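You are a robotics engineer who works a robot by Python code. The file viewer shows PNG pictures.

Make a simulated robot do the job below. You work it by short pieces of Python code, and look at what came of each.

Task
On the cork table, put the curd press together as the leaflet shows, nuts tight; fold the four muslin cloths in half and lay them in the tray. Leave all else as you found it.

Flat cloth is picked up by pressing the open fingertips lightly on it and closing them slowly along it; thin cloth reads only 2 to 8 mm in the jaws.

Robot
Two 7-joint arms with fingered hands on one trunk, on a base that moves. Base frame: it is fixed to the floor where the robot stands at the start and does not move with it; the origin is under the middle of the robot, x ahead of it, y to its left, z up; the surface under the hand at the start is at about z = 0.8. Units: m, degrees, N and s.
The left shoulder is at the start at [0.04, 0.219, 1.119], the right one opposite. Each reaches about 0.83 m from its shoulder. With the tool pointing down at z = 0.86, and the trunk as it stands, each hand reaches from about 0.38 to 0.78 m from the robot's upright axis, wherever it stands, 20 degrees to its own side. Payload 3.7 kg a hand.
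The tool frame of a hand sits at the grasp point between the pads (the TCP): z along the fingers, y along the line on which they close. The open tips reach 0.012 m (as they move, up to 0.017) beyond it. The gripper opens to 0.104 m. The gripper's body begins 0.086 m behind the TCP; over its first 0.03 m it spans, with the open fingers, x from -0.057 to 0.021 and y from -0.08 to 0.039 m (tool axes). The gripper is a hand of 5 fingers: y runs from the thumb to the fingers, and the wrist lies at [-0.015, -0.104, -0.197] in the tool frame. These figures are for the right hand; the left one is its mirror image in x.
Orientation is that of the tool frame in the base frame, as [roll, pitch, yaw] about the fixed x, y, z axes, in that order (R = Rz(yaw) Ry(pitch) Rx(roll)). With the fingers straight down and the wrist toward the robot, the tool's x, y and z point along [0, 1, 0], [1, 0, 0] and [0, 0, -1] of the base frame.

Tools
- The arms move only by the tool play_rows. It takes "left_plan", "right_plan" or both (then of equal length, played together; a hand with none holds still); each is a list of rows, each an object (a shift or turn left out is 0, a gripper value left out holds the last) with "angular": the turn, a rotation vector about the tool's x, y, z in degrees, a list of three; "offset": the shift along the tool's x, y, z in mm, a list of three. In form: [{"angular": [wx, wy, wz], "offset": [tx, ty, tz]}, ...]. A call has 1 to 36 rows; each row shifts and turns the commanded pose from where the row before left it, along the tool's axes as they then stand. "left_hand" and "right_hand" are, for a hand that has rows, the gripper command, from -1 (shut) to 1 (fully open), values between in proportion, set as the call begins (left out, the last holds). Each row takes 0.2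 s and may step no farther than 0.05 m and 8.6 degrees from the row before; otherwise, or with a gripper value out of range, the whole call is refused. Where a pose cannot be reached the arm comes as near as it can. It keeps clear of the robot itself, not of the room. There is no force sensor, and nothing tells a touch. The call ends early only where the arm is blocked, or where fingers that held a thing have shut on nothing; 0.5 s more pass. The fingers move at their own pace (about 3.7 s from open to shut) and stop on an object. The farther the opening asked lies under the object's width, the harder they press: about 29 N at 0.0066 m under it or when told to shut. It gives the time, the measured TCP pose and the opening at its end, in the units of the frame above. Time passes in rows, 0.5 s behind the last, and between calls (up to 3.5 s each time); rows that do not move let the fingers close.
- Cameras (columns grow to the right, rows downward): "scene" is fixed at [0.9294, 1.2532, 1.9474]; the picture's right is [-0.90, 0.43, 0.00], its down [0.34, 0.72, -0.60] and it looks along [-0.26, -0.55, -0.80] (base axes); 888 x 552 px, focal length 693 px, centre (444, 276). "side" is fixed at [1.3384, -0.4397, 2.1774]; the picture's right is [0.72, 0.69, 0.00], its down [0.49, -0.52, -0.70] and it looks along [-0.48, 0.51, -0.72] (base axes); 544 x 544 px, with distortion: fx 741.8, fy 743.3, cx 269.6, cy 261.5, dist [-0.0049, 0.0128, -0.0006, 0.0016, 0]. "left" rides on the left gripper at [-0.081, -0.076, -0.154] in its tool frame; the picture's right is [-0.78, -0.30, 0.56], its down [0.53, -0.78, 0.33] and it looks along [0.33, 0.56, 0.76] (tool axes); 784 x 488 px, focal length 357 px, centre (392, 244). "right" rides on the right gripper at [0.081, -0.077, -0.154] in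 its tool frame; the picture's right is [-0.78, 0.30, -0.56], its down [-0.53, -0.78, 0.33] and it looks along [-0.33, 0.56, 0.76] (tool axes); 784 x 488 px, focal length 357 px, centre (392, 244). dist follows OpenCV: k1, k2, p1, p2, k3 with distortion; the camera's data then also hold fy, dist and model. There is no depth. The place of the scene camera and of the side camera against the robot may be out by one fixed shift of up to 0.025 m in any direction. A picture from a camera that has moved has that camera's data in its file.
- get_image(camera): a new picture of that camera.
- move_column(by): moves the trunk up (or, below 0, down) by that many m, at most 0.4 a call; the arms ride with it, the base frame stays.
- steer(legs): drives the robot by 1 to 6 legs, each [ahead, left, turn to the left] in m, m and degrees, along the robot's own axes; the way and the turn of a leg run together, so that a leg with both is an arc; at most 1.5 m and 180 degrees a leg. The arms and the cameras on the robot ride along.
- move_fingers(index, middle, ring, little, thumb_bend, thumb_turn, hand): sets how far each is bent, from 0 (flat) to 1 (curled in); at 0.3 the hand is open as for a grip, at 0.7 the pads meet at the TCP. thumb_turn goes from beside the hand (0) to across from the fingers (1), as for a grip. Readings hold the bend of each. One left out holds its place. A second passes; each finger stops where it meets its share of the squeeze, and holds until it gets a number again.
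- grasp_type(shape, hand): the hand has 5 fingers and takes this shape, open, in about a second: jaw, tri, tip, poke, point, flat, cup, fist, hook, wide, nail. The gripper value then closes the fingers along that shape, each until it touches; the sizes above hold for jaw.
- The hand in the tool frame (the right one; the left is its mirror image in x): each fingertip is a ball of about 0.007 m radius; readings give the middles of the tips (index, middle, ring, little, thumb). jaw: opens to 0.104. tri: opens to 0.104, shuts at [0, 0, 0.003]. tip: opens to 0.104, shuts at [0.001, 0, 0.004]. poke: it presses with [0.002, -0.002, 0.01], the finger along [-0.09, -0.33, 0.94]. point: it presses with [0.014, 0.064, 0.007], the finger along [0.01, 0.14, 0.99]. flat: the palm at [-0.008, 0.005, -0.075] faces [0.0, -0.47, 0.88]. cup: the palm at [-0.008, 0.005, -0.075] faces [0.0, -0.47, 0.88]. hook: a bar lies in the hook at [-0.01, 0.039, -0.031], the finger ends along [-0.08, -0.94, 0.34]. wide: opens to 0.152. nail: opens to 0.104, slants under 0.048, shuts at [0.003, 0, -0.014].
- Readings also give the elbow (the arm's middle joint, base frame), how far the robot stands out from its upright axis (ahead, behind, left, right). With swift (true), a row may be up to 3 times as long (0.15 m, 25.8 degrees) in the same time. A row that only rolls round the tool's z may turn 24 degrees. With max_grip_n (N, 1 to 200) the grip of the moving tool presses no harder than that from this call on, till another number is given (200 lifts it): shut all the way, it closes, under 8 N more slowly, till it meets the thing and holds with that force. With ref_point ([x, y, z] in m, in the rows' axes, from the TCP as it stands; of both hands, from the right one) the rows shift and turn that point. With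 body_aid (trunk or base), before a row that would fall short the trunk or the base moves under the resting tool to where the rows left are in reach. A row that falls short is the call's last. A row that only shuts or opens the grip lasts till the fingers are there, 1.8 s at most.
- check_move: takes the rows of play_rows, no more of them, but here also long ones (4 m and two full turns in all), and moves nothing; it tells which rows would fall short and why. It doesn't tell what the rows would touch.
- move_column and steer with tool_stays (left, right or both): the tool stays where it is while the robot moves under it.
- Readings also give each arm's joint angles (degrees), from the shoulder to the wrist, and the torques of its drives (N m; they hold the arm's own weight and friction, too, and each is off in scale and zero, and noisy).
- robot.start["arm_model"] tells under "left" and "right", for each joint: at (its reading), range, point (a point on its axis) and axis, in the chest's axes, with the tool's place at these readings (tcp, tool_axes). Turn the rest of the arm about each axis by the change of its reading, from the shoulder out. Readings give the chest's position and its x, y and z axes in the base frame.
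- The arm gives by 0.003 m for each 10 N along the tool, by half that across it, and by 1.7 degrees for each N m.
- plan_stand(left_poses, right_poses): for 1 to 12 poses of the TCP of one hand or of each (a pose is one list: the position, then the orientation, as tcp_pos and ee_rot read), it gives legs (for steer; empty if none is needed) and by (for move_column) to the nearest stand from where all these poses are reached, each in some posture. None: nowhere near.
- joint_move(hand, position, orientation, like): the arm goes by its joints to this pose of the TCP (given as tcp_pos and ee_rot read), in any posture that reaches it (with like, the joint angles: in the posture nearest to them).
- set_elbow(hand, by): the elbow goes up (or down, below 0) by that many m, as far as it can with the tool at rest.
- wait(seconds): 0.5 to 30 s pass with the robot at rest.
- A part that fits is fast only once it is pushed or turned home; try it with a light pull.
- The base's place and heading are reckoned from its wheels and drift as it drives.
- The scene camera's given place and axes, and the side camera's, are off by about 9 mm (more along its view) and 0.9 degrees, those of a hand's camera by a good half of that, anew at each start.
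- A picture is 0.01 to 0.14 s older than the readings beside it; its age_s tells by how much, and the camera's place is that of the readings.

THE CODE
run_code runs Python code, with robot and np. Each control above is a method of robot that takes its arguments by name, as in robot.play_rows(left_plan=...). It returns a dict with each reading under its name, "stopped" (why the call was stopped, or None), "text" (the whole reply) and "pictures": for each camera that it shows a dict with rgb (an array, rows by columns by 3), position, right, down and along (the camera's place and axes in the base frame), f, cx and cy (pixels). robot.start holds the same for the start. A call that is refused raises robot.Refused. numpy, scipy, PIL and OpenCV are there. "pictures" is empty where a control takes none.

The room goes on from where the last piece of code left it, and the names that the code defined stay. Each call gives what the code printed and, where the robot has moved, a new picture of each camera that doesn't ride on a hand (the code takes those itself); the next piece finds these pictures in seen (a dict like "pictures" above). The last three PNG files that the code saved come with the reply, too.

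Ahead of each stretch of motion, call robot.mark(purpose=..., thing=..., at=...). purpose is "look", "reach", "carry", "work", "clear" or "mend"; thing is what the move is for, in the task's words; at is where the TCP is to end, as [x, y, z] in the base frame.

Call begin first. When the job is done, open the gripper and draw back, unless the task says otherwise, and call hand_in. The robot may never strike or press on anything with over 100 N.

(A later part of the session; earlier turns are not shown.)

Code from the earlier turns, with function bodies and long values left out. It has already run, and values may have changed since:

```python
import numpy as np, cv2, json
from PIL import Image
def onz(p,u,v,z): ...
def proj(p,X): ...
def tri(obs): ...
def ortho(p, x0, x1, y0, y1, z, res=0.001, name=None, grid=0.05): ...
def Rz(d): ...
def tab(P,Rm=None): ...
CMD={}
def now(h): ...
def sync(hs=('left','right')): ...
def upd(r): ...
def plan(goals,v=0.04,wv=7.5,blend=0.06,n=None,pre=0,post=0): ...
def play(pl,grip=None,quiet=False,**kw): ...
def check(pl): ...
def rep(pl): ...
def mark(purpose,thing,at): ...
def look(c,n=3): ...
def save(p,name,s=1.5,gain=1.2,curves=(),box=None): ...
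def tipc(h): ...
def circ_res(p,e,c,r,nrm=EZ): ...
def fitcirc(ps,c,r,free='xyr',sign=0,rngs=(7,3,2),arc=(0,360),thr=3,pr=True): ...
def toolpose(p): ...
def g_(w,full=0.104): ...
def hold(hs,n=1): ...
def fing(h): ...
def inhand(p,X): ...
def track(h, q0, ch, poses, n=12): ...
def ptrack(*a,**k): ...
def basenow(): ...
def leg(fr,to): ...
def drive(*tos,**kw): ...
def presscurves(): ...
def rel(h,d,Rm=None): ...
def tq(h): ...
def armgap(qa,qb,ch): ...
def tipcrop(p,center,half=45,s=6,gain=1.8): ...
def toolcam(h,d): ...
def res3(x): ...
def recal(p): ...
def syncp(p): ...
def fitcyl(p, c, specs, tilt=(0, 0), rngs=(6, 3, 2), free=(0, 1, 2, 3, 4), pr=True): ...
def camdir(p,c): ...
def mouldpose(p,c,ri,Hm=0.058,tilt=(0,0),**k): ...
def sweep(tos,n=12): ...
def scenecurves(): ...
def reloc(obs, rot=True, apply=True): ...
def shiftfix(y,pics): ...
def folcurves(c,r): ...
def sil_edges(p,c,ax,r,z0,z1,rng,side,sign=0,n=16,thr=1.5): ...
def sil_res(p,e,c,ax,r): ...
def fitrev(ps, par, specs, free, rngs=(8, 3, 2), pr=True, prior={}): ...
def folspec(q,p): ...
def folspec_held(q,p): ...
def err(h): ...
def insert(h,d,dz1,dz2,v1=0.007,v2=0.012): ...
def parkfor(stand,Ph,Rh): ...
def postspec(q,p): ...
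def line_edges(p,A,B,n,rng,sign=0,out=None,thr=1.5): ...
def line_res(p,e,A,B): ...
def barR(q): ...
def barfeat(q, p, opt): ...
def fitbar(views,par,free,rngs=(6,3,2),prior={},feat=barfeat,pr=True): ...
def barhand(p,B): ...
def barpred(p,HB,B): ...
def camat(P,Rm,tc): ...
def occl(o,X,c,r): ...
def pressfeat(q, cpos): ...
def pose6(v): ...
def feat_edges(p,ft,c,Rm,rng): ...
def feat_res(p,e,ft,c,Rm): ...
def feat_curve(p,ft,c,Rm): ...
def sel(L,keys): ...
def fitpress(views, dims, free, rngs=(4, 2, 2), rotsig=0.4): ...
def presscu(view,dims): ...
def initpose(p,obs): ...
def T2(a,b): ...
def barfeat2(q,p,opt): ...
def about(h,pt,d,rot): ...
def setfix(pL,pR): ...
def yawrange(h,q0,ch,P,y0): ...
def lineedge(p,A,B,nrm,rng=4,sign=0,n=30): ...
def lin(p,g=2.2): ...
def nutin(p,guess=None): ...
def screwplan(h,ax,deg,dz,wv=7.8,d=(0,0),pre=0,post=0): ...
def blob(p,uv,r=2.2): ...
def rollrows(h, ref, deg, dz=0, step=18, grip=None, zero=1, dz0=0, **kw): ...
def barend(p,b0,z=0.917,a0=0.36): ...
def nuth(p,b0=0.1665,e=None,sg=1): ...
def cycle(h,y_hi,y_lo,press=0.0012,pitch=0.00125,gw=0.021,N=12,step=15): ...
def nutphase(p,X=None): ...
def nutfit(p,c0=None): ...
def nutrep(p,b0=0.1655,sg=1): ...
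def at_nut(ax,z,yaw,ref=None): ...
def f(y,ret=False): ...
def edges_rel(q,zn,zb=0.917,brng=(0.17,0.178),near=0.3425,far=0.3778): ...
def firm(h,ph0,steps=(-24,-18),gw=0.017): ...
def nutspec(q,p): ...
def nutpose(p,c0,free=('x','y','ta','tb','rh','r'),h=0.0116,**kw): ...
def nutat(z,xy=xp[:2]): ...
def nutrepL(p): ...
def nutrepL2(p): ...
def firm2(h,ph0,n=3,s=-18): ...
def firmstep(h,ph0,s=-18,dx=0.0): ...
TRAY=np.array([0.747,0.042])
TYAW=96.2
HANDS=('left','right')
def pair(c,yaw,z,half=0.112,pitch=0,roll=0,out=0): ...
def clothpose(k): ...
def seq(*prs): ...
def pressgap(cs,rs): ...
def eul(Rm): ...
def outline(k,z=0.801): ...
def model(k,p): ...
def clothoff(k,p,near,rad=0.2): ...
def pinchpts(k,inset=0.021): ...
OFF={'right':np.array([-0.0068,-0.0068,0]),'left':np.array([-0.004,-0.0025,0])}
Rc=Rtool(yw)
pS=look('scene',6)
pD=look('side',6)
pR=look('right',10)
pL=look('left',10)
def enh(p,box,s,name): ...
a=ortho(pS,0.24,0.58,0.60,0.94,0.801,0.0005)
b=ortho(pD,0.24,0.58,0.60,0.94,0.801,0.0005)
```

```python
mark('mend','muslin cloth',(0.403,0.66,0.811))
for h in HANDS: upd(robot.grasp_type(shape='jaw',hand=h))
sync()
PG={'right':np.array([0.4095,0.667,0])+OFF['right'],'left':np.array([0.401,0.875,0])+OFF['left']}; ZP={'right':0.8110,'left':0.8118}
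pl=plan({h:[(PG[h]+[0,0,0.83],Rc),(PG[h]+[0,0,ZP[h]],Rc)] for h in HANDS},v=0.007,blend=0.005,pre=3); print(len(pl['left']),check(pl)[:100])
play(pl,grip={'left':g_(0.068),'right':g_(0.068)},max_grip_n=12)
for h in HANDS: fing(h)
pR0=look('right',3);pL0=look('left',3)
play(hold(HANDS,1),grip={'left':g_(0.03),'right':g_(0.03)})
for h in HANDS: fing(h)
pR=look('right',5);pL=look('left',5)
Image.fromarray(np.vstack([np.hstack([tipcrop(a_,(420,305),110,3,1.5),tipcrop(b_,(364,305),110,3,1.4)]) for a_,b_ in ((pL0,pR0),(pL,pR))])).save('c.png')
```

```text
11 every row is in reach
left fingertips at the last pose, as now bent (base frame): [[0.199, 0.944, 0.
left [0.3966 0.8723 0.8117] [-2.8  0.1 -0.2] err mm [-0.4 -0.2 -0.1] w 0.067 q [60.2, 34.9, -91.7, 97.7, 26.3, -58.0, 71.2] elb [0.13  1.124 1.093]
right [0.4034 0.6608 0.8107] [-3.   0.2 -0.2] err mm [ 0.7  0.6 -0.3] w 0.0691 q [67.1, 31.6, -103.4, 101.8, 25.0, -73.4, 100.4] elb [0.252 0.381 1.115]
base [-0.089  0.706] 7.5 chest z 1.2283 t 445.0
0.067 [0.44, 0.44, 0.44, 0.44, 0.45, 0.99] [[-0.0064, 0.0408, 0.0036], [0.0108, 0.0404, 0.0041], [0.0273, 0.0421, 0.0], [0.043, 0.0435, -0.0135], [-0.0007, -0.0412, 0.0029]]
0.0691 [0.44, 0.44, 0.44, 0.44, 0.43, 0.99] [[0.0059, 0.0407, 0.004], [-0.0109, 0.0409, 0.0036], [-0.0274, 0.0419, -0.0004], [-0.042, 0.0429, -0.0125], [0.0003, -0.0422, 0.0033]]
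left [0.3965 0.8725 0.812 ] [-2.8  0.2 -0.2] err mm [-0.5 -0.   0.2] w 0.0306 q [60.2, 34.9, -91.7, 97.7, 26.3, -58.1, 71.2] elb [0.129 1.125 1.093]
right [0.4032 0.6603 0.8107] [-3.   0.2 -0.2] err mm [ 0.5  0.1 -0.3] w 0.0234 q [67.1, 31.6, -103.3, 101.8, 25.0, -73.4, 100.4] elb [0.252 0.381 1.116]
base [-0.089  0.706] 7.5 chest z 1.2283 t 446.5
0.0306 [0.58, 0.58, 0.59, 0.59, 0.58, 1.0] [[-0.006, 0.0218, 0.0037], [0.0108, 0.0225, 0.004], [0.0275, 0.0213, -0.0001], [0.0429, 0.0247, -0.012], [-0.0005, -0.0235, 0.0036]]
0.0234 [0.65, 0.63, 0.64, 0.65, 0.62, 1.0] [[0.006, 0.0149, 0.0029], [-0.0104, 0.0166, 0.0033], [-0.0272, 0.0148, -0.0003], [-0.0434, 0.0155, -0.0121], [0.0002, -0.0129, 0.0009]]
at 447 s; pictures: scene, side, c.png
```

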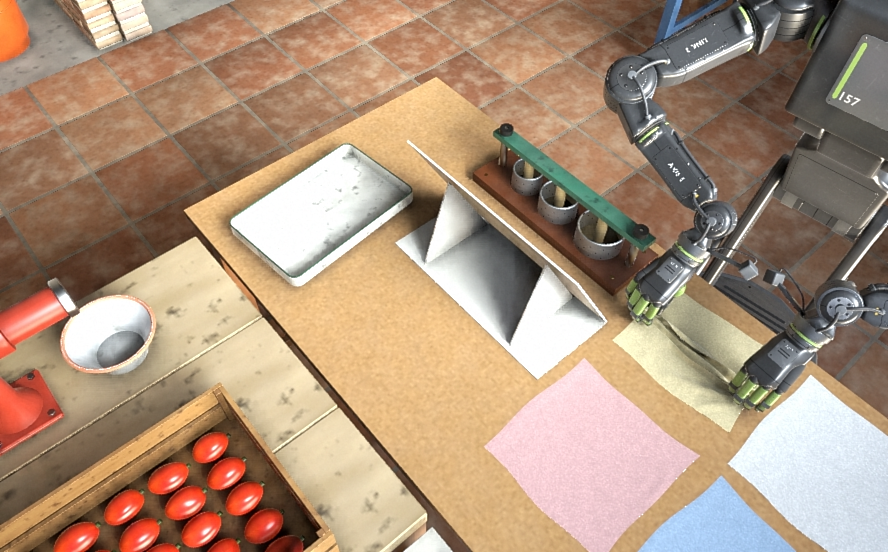

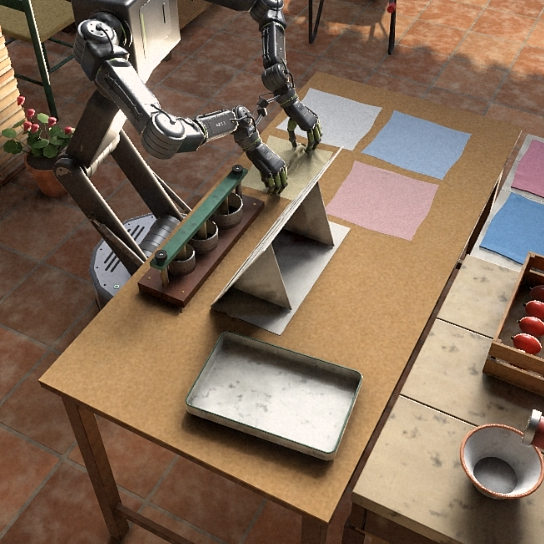

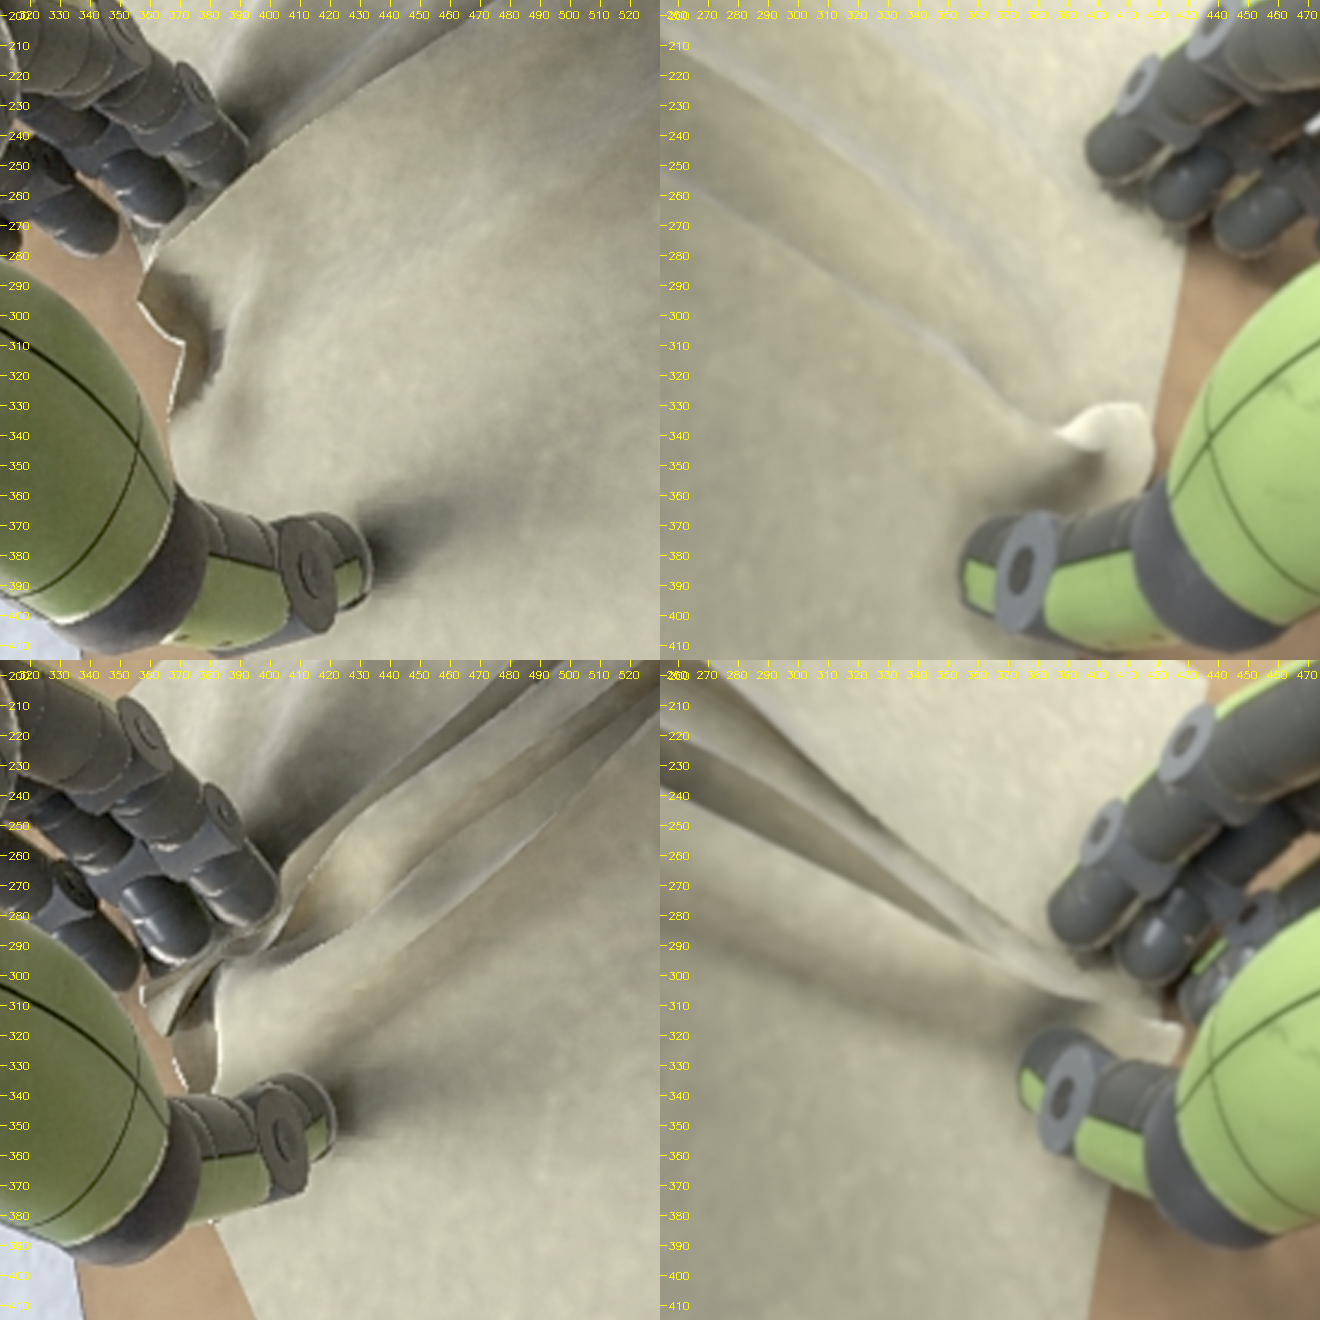

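```python
mark('work','muslin cloth',rel('right',[0,0,0])[0])
play(hold(HANDS,2),grip={'left':-1,'right':-1},max_grip_n=12,quiet=True)
for h in HANDS: fing(h)
pR0=look('right',3);pL0=look('left',3)
mark('carry','muslin cloth',rel('right',[0,0,0.03])[0])
play(plan({h:[rel(h,[0,0,0.032])] for h in HANDS},v=0.008))
for h in HANDS: fing(h)
pR=look('right',5);pL=look('left',5)
Image.fromarray(np.vstack([np.hstack([tipcrop(a_,(420,305),110,3,1.5),tipcrop(b_,(364,305),110,3,1.4)]) for a_,b_ in ((pL0,pR0),(pL,pR))])).save('c.png')
```

```text
0.0 [0.69, 0.71, 0.72, 0.72, 0.7, 1.0] [[-0.0073, 0.0034, 0.0053], [0.0102, 0.0026, 0.0051], [0.0269, 0.0009, -0.0002], [0.042, 0.0022, -0.0122], [-0.0004, -0.0092, 0.0044]]
0.0043 [0.69, 0.7, 0.71, 0.71, 0.68, 1.0] [[0.0069, 0.0082, 0.0035], [-0.0107, 0.0063, 0.0035], [-0.0267, 0.0029, 0.0008], [-0.0427, 0.0052, -0.012], [0.0011, -0.0051, 0.0009]]
left [0.3964 0.8727 0.8436] [-2.7  0.1 -0.2] err mm [-0.6  0.2 -0.2] w 0.0 q [63.8, 36.3, -91.5, 101.6, 29.8, -61.0, 70.7] elb [0.134 1.131 1.111]
right [0.403  0.6605 0.8428] [-3.   0.2 -0.2] err mm [ 0.3  0.3 -0.2] w 0.004 q [69.6, 33.0, -101.3, 105.8, 28.1, -76.6, 98.7] elb [0.254 0.375 1.13 ]
base [-0.089  0.706] 7.5 chest z 1.2292 t 450.9
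0.0 [0.68, 0.71, 0.72, 0.72, 0.7, 1.0] [[-0.0073, 0.0034, 0.0053], [0.0107, 0.0016, 0.004], [0.0269, 0.0009, -0.0002], [0.042, 0.0022, -0.0122], [-0.0004, -0.0092, 0.0044]]
0.004 [0.69, 0.7, 0.71, 0.71, 0.69, 1.0] [[0.0069, 0.0082, 0.0035], [-0.0107, 0.0063, 0.0035], [-0.0267, 0.0029, 0.0008], [-0.0427, 0.0052, -0.012], [0.0011, -0.0051, 0.0009]]
at 451 s; pictures: scene, side, c.png
```

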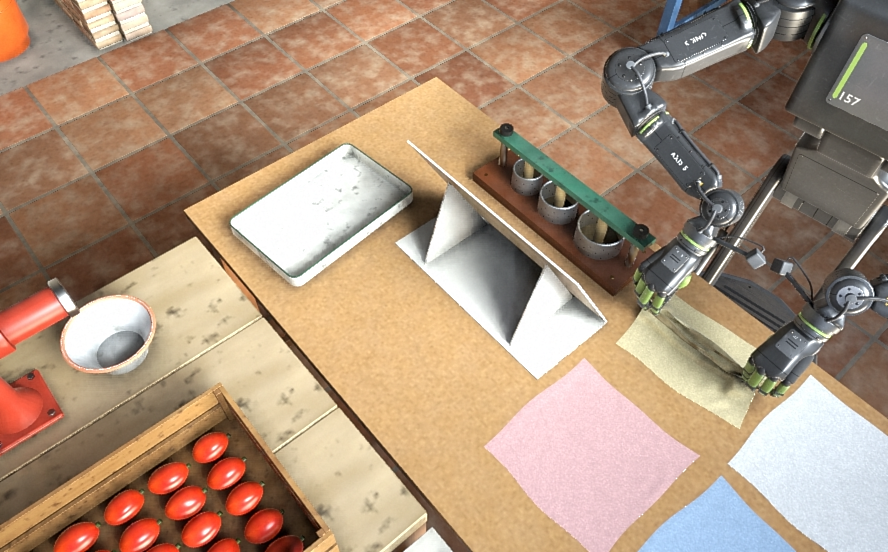

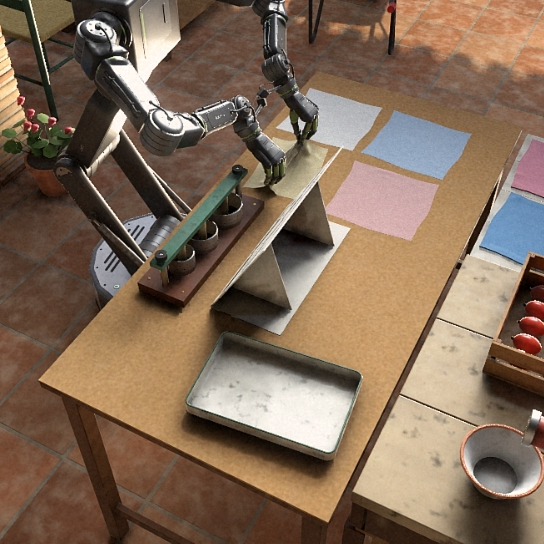

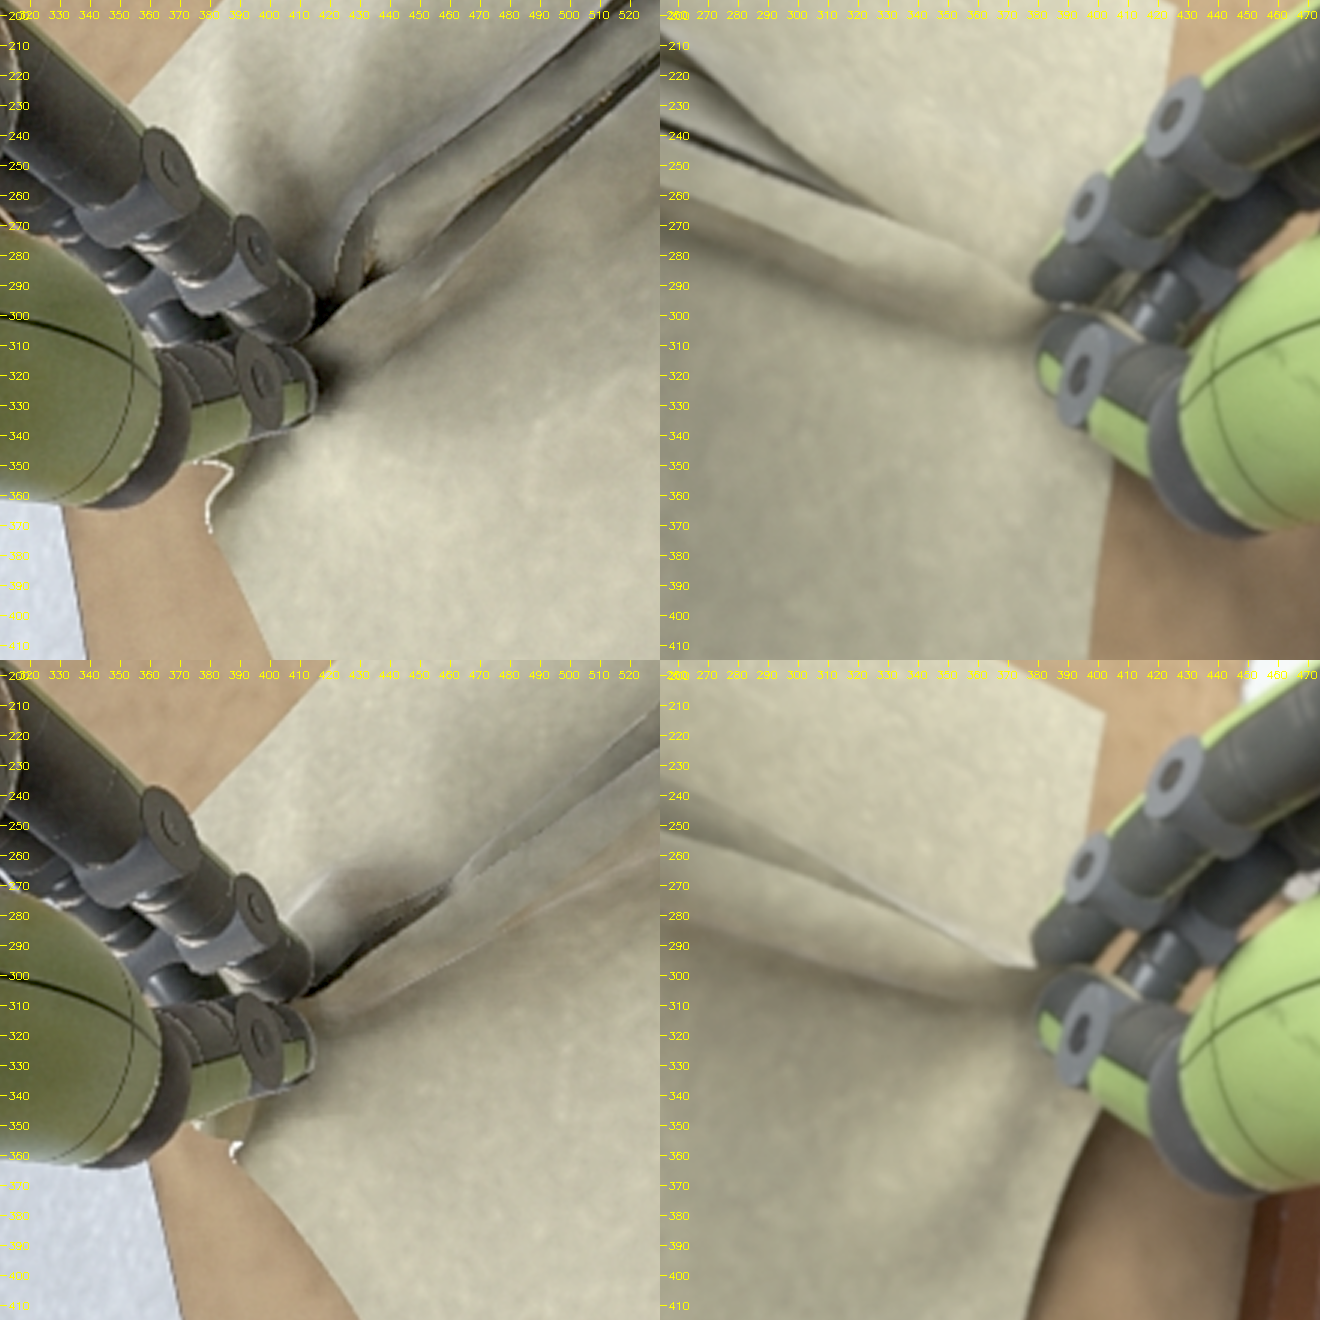

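```python
pS=look('scene',6);pD=look('side',6)
Image.fromarray(np.hstack([tipcrop(pS,(700,360),100,3.5,1.1),tipcrop(pD,(298,165),50,7,1.4)])).save('c2.png')
Image.fromarray(np.hstack([tipcrop(pS,(748,392),25,14,1.1),tipcrop(pD,(305,145),18,700/36,1.5)])).save('c.png')
save(pL,'l.png',1.5)
```

```text
at 451 s; pictures: c2.png, c.png, l.png
```

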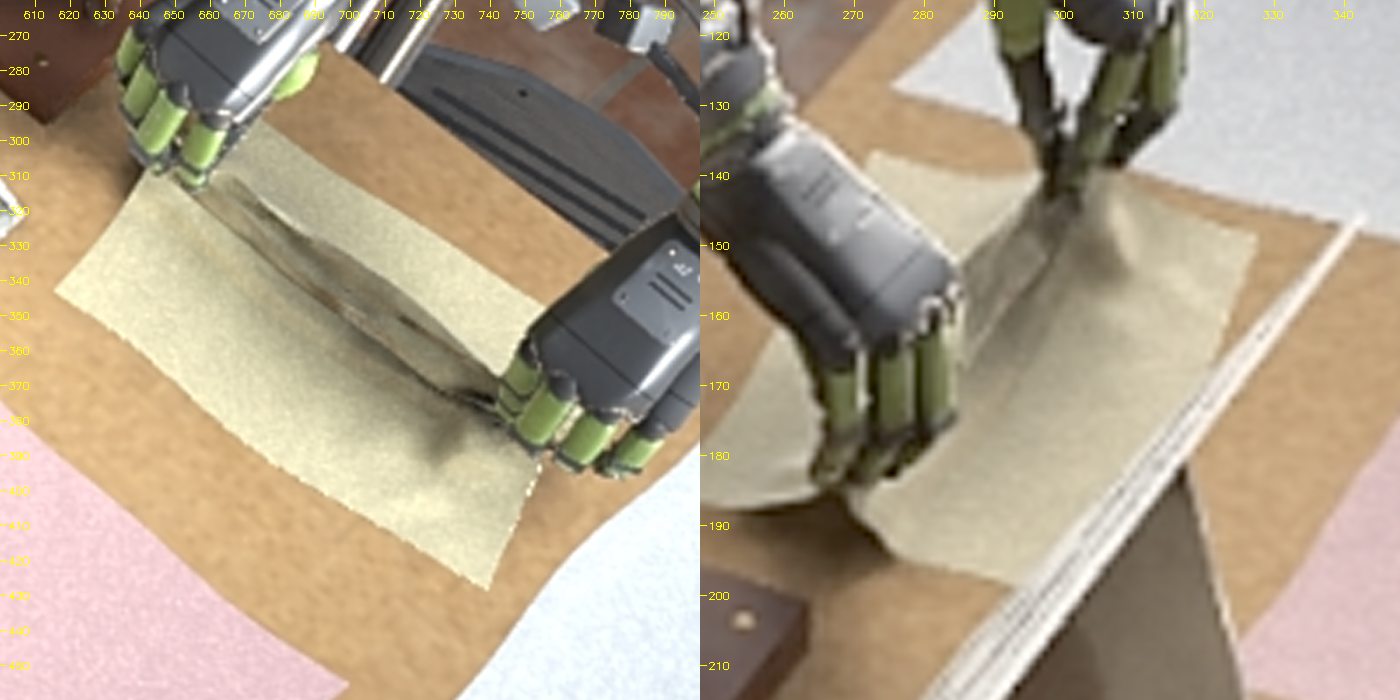

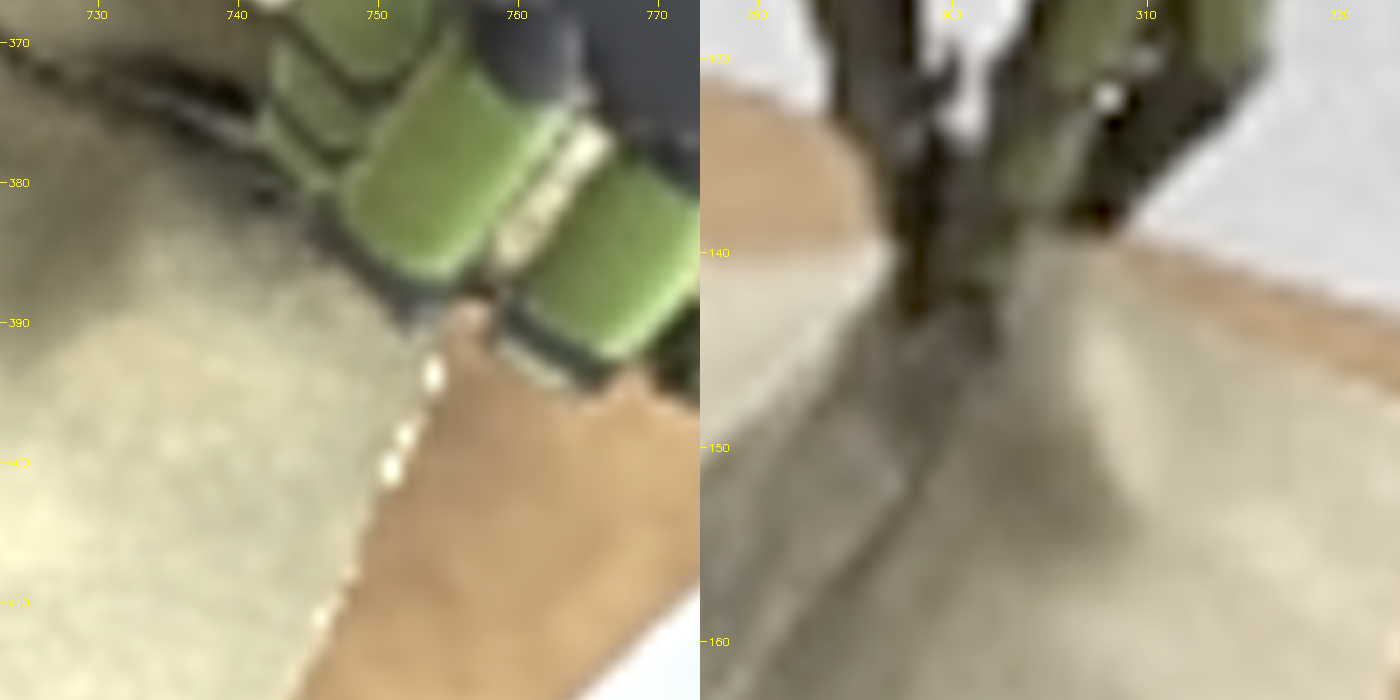

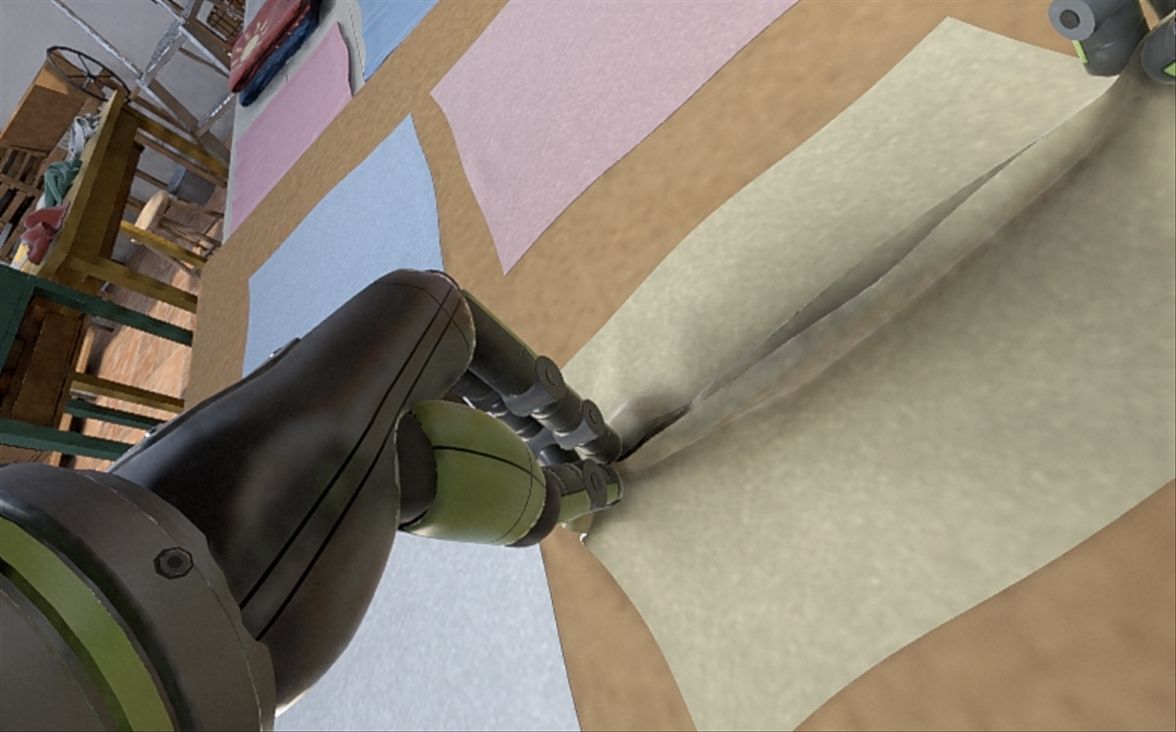

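```python
mark('carry','muslin cloth',rel('right',[0,0.01,0.13])[0])
play(plan({h:[rel(h,[0,0.012,0.135])] for h in HANDS},v=0.018))
for h in HANDS: fing(h)
pR=look('right',4);pL=look('left',4);pS=look('scene',5);pD=look('side',5)
Image.fromarray(np.hstack([tipcrop(pS,(740,330),100,3.5,1.1),tipcrop(pD,(285,135),50,7,1.4)])).save('c2.png')
save(pL,'l.png',1.3);save(pR,'r.png',1.3)
```

```text
left [0.3963 0.8852 0.9782] [-2.7 -0.3 -0.1] err mm [-0.7  0.7 -0.6] w 0.0 q [77.3, 41.2, -84.1, 111.8, 47.5, -73.2, 64.3] elb [0.137 1.154 1.175]
right [0.4029 0.6725 0.9774] [-3.  -0.1  0. ] err mm [ 0.2  0.3 -0.6] w 0.004 q [83.3, 34.3, -92.5, 115.0, 45.3, -88.4, 93.4] elb [0.268 0.371 1.196]
base [-0.089  0.706] 7.5 chest z 1.2283 t 453.3
0.0 [0.68, 0.71, 0.72, 0.72, 0.7, 1.0] [[-0.0073, 0.0034, 0.0053], [0.0107, 0.0016, 0.004], [0.0269, 0.0009, -0.0002], [0.042, 0.0022, -0.0122], [-0.0004, -0.0092, 0.0044]]
0.004 [0.69, 0.7, 0.71, 0.71, 0.69, 1.0] [[0.0069, 0.0082, 0.0035], [-0.0107, 0.0063, 0.0035], [-0.0267, 0.0029, 0.0008], [-0.0427, 0.0052, -0.012], [0.0011, -0.0051, 0.0009]]
at 454 s; pictures: scene, side, c2.png, l.png, r.png
```

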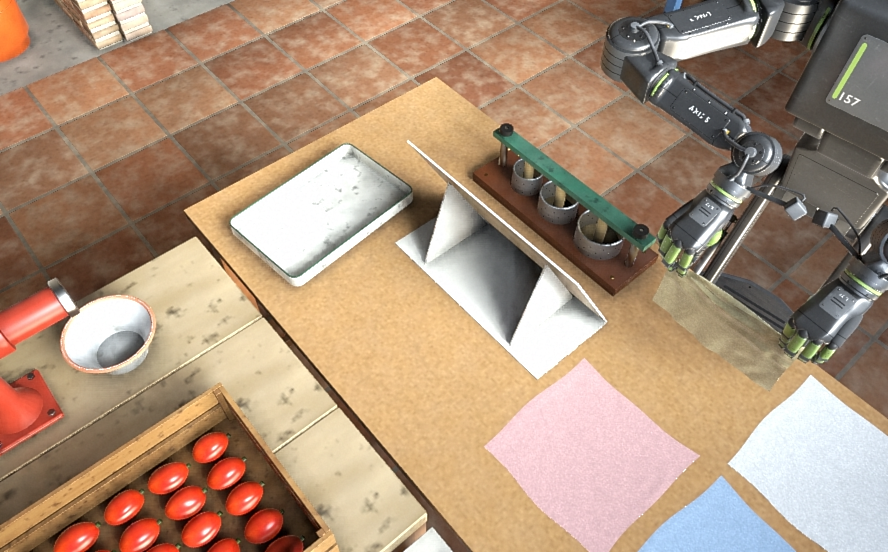

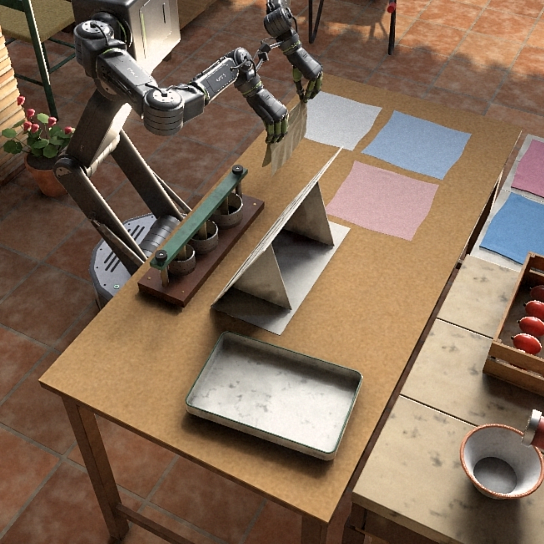

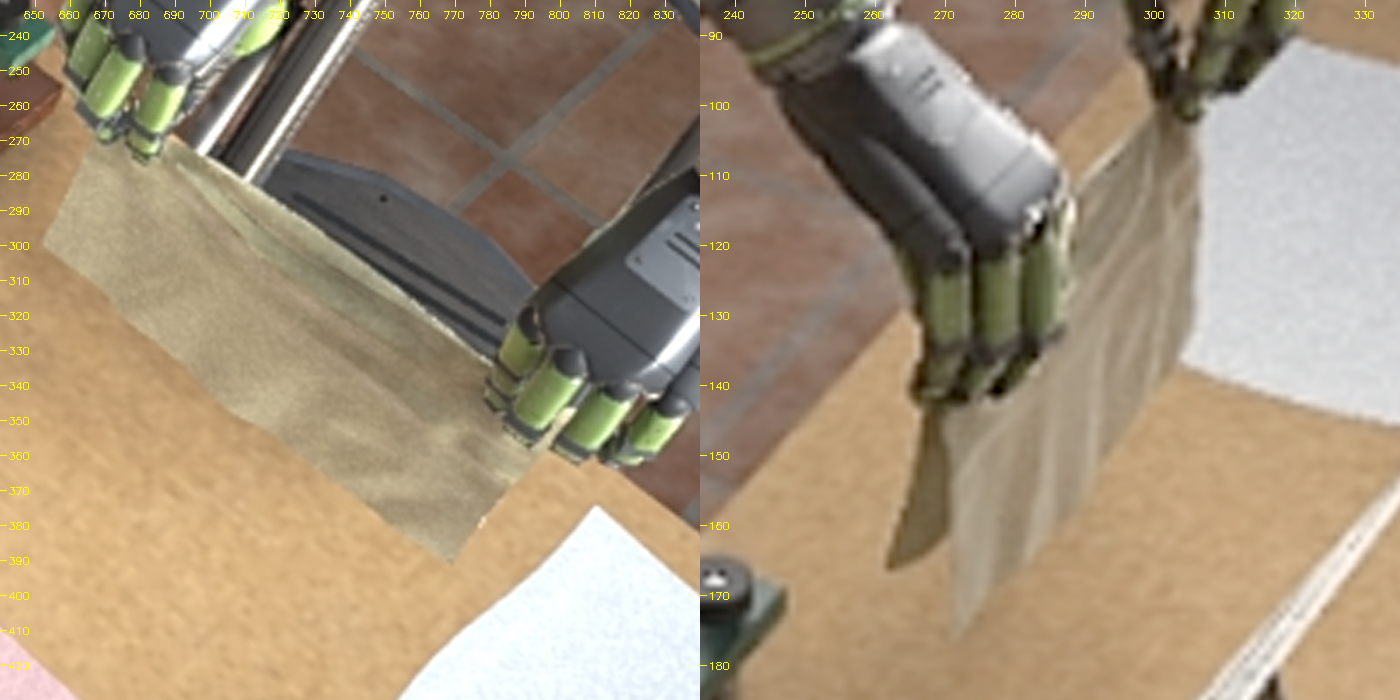

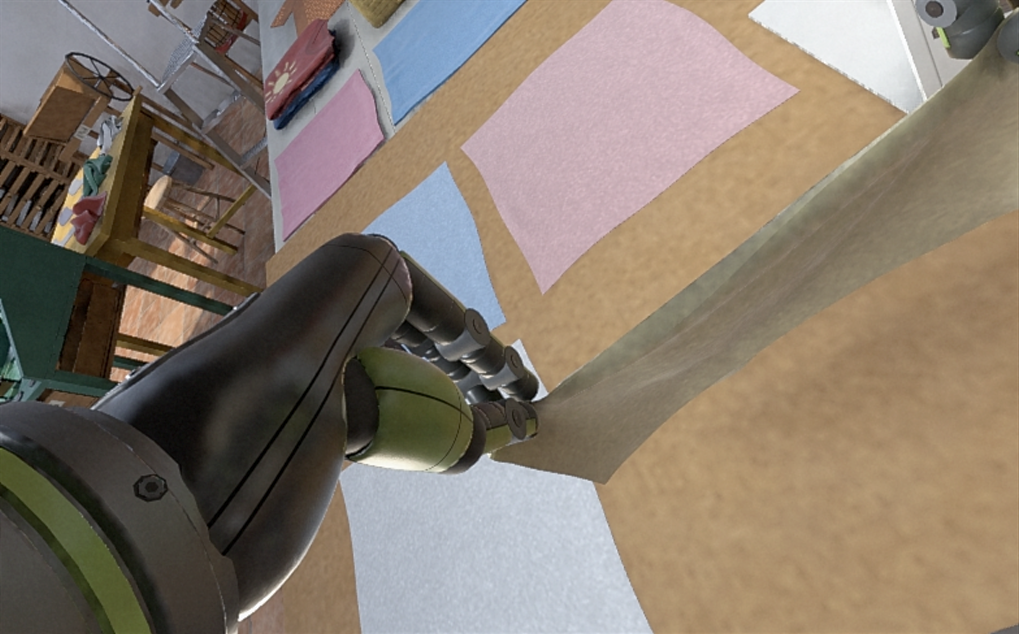

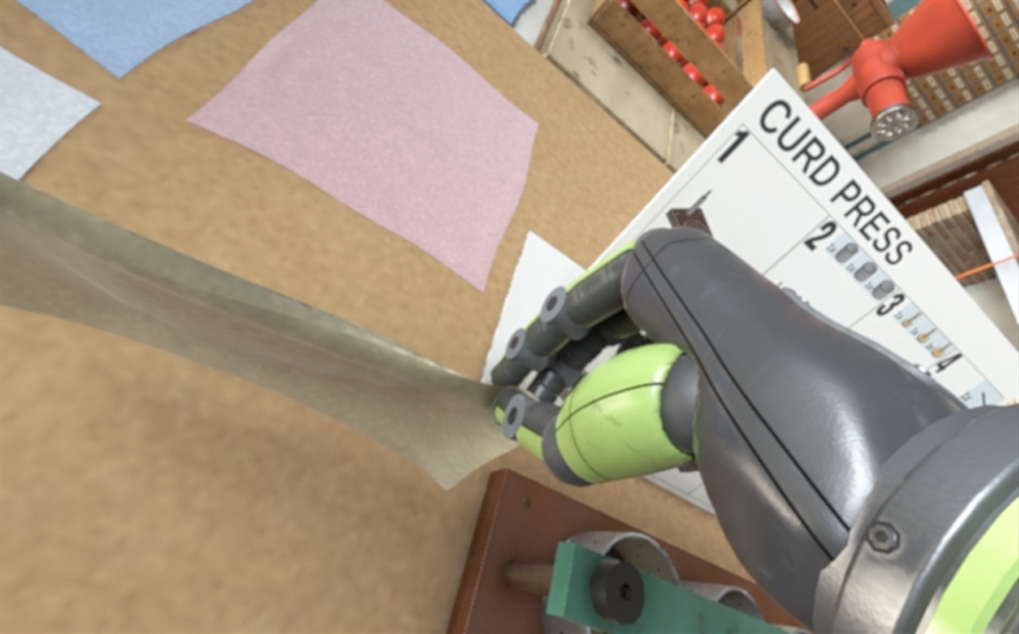

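```python
def shifted(p,d):
    q={k:v for k,v in p.items()}; q['position']=p['position']-d; return q
pRs,pLs=shifted(pR,OFF['right']),shifted(pL,OFF['left'])
print('near right',tri([(pRs,343,377),(pD,262,166.3)]))
print('far right',tri([(pS,652.5,300),(pD,271.5,176.5)]))
print('far left',tri([(pS,769.5,390.5),(pD,304.5,137)]))
for z in (0.85,0.86,0.87,0.88): X=onz(pLs,467,372.5,z); print('near left',X.round(3),proj(pD,X).round(1))
for h in HANDS: print(h,(now(h)[0]-OFF[h]).round(3))
Image.fromarray(np.hstack([ortho(pS,0.24,0.58,0.60,0.94,0.86,0.0005),tipcrop(pD,(290,140),40,8.5,1.4)])).save('o.png')
```

```text
near right (array([0.38479999, 0.65440746, 0.88188208]), [0.0004, 0.0004])
far right (array([0.4127852 , 0.65789582, 0.85347124]), [0.0, 0.0])
far left (array([0.3906381 , 0.91049797, 0.82401885]), [0.0051, 0.0051])
near left [0.38  0.908 0.85 ] [[300.3 128.3]]
near left [0.378 0.904 0.86 ] [[299.2 125.9]]
near left [0.376 0.901 0.87 ] [[298.1 123.6]]
near left [0.374 0.897 0.88 ] [[297.  121.2]]
left [0.4   0.888 0.978]
right [0.41  0.679 0.977]
at 454 s; pictures: o.png
```

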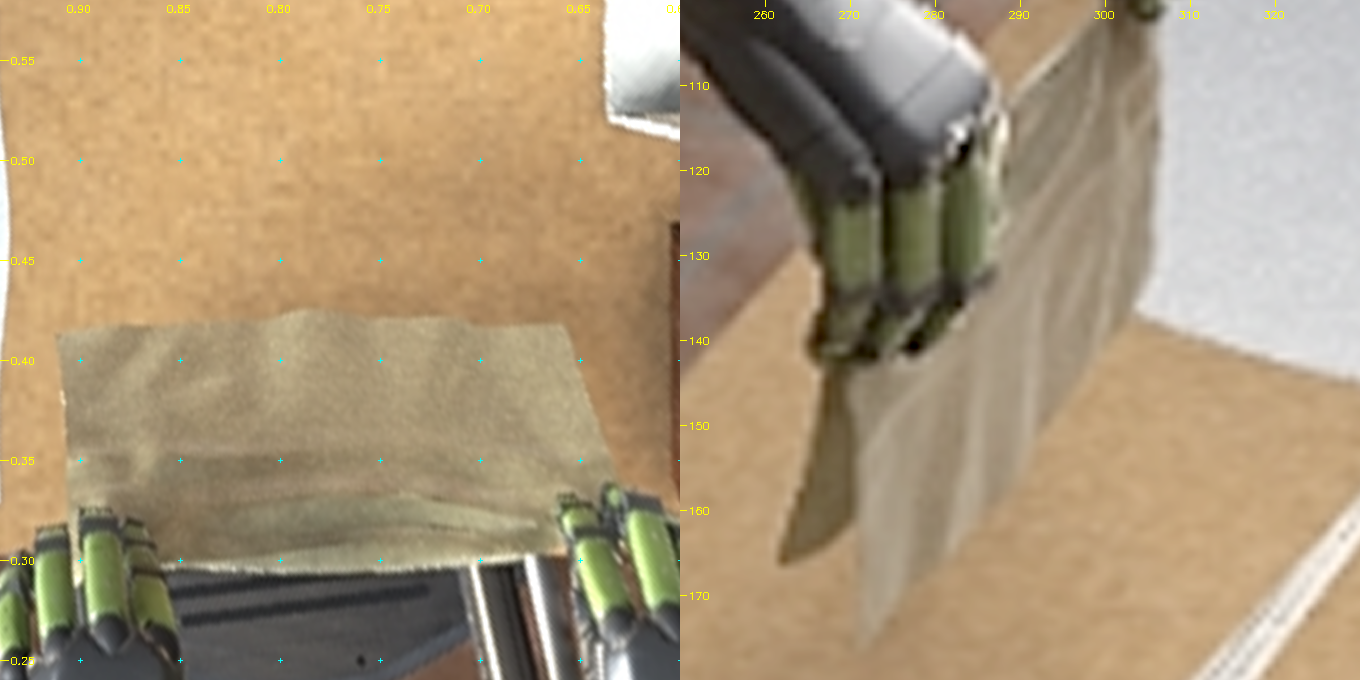

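```python
STT=(0.804,-0.485,96.2)
def frompair():
    Ps={h:tab(*CMD[h]) for h in HANDS}; return (Ps['left'][0]+Ps['right'][0])/2,Ps
def movepair(cen,dyaw=0,rot=None):
    c0,Ps=frompair(); Rr=Rz(dyaw) if rot is None else rot@Rz(dyaw)
    return {h:(np.array(cen)+Rr@(Ps[h][0]-c0),Rr@Ps[h][1]) for h in HANDS}
def pairyaw():
    _,Ps=frompair(); m=Ps['left'][0]-Ps['right'][0]; return np.degrees(np.arctan2(-m[0],m[1]))
def carrypose(reach=0.44,z=1.105):
    b=basenow(); return movepair(np.r_[b[:2]+Rz(b[2])[:2,0]*reach,z],b[2]-pairyaw())
print(pairyaw())
cp=carrypose(); pl=plan(seq(cp),v=0.025); rep(pl)
mark('carry','muslin cloth',cp['right'][0]); play(pl)
route=[(-0.14,-0.12,0),(0.30,-0.57,90),STT]; o=sweep(route); print(o[::4].round(2))
for h in HANDS: fing(h)
```

```text
1.5379533825636675
left 8 rows; max ik err 0.0001 min leaflet clr 0.269 q end [ 91.  41. -75. 125.  63. -94.  75.] elbow end [0.15 1.15 1.24] min margin 19
right 8 rows; max ik err 0.0001 min leaflet clr 0.104 q end [ 96.  39. -82. 124.  64. -97.  87.] elbow end [0.26 0.35 1.26] min margin 18
every row is in reach
left fingertips at the last pose, as now bent (base frame): [[0.091, 0.912, 1.1], [0.083, 0.928, 1.101], [0.076, 0.942, 1.105], [0.073, 0.957, 1.117], [0.077, 0.913, 1.101]]
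right fingertips at the last pose, as now bent (base frame): [[0.175, 0.732, 1.1], [0.18, 0.714, 1.101], [0.182, 0.698, 1.104], [0.189, 0.684, 1.116], [0.165, 0.722, 1.103]]
left [0.3328 0.8689 1.1055] [ 3.2  0.1 -0.1] err mm [-0.4 -0.1  0.1] w 0.0 q [91.0, 40.5, -75.4, 124.9, 62.7, -94.1, 75.6] elb [0.145 1.153 1.24 ]
right [0.3613 0.6587 1.1038] [ 3.2 -0.   0.2] err mm [ 0.2  0.2 -0.8] w 0.004 q [97.0, 39.3, -82.5, 124.7, 64.0, -95.7, 86.8] elb [0.256 0.345 1.265]
base [-0.089  0.706] 7.5 chest z 1.2297 t 456.1
sweep: leaflet clr 0.193 leg clr 0.164 max a 0.804
[[-0.09  0.71  0.2   0.63]
 [-0.09  0.4   0.2   0.37]
 [-0.12  0.1   0.23  0.19]
 [-0.14 -0.12  0.31  0.17]
 [-0.07 -0.36  0.37  0.17]
 [ 0.12 -0.53  0.37  0.17]
 [ 0.3  -0.57  0.32  0.17]
 [ 0.48 -0.55  0.24  0.18]
 [ 0.67 -0.51  0.22  0.25]]
0.0 [0.68, 0.71, 0.72, 0.72, 0.7, 1.0] [[-0.0073, 0.0034, 0.0053], [0.0107, 0.0016, 0.004], [0.0269, 0.0009, -0.0002], [0.042, 0.0022, -0.0122], [-0.0004, -0.0092, 0.0044]]
0.004 [0.69, 0.7, 0.71, 0.71, 0.69, 1.0] [[0.0069, 0.0082, 0.0035], [-0.0107, 0.0063, 0.0035], [-0.0267, 0.0029, 0.0008], [-0.0427, 0.0052, -0.012], [0.0006, -0.0044, 0.0015]]
at 456 s; pictures: scene, side
```

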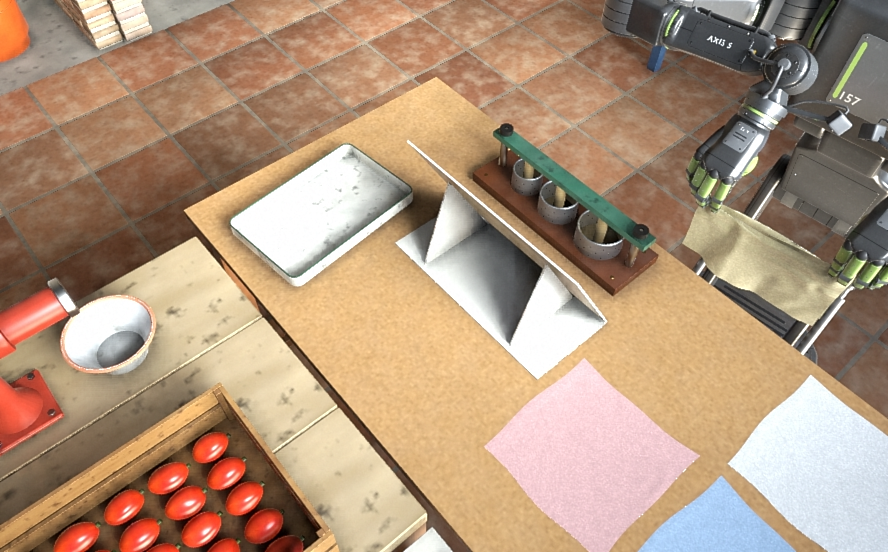

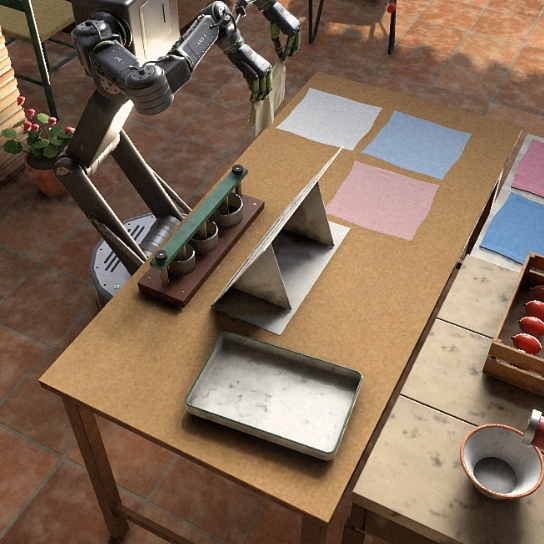

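```python
mark('carry','muslin cloth',(0.86,-0.035,1.105))
drive(*route)
for h in HANDS: fing(h)
pR=look('right',4);pL=look('left',4);syncp(pR);syncp(pL)
U=Rz(TYAW)[:,1]*-1; V=Rz(TYAW)[:,0]
def rim(c=TRAY,z=0.835,hu=0.1665,hv=0.108,n=24):
    c=np.r_[c[:2],z]; K=[(-1,-1),(1,-1),(1,1),(-1,1),(-1,-1)]
    return np.vstack([np.linspace(c+U*hu*a[0]+V*hv*a[1],c+U*hu*b[0]+V*hv*b[1],n) for a,b in zip(K,K[1:])])
save(pR,'r.png',1.3,curves=[rim()]);save(pL,'l.png',1.3,curves=[rim()])
```

```text
legs [[-0.1053, -0.8214, -7.55], [-0.0079, -0.699, 90.0], [0.0576, -0.5081, 6.2]]
left [ 0.6183 -0.0223  1.1048] [93.1 -0.  -0.2] err mm [0. 0. 0.] w 0.0 q [90.9, 40.6, -75.4, 124.9, 62.7, -94.1, 75.5] elb [ 0.337 -0.211  1.239]
right [0.829 0.006 1.104] [93.2 -0.1 -0.1] err mm [0. 0. 0.] w 0.0036 q [97.1, 39.1, -82.5, 124.6, 64.1, -95.9, 86.8] elb [ 1.143 -0.098  1.265]
base [ 0.781 -0.446] 97.9 chest z 1.2299 t 468.1
0.0 [0.68, 0.71, 0.72, 0.72, 0.7, 1.0] [[-0.0073, 0.0034, 0.0053], [0.0107, 0.0016, 0.004], [0.0269, 0.0009, -0.0002], [0.042, 0.0022, -0.0122], [-0.0014, -0.0078, 0.0036]]
0.0036 [0.7, 0.7, 0.71, 0.71, 0.69, 1.0] [[0.0069, 0.0082, 0.0035], [-0.0111, 0.0066, 0.0043], [-0.0267, 0.0029, 0.0008], [-0.0428, 0.0038, -0.0119], [0.0006, -0.0044, 0.0015]]
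at 469 s; pictures: scene, side, r.png, l.png
```

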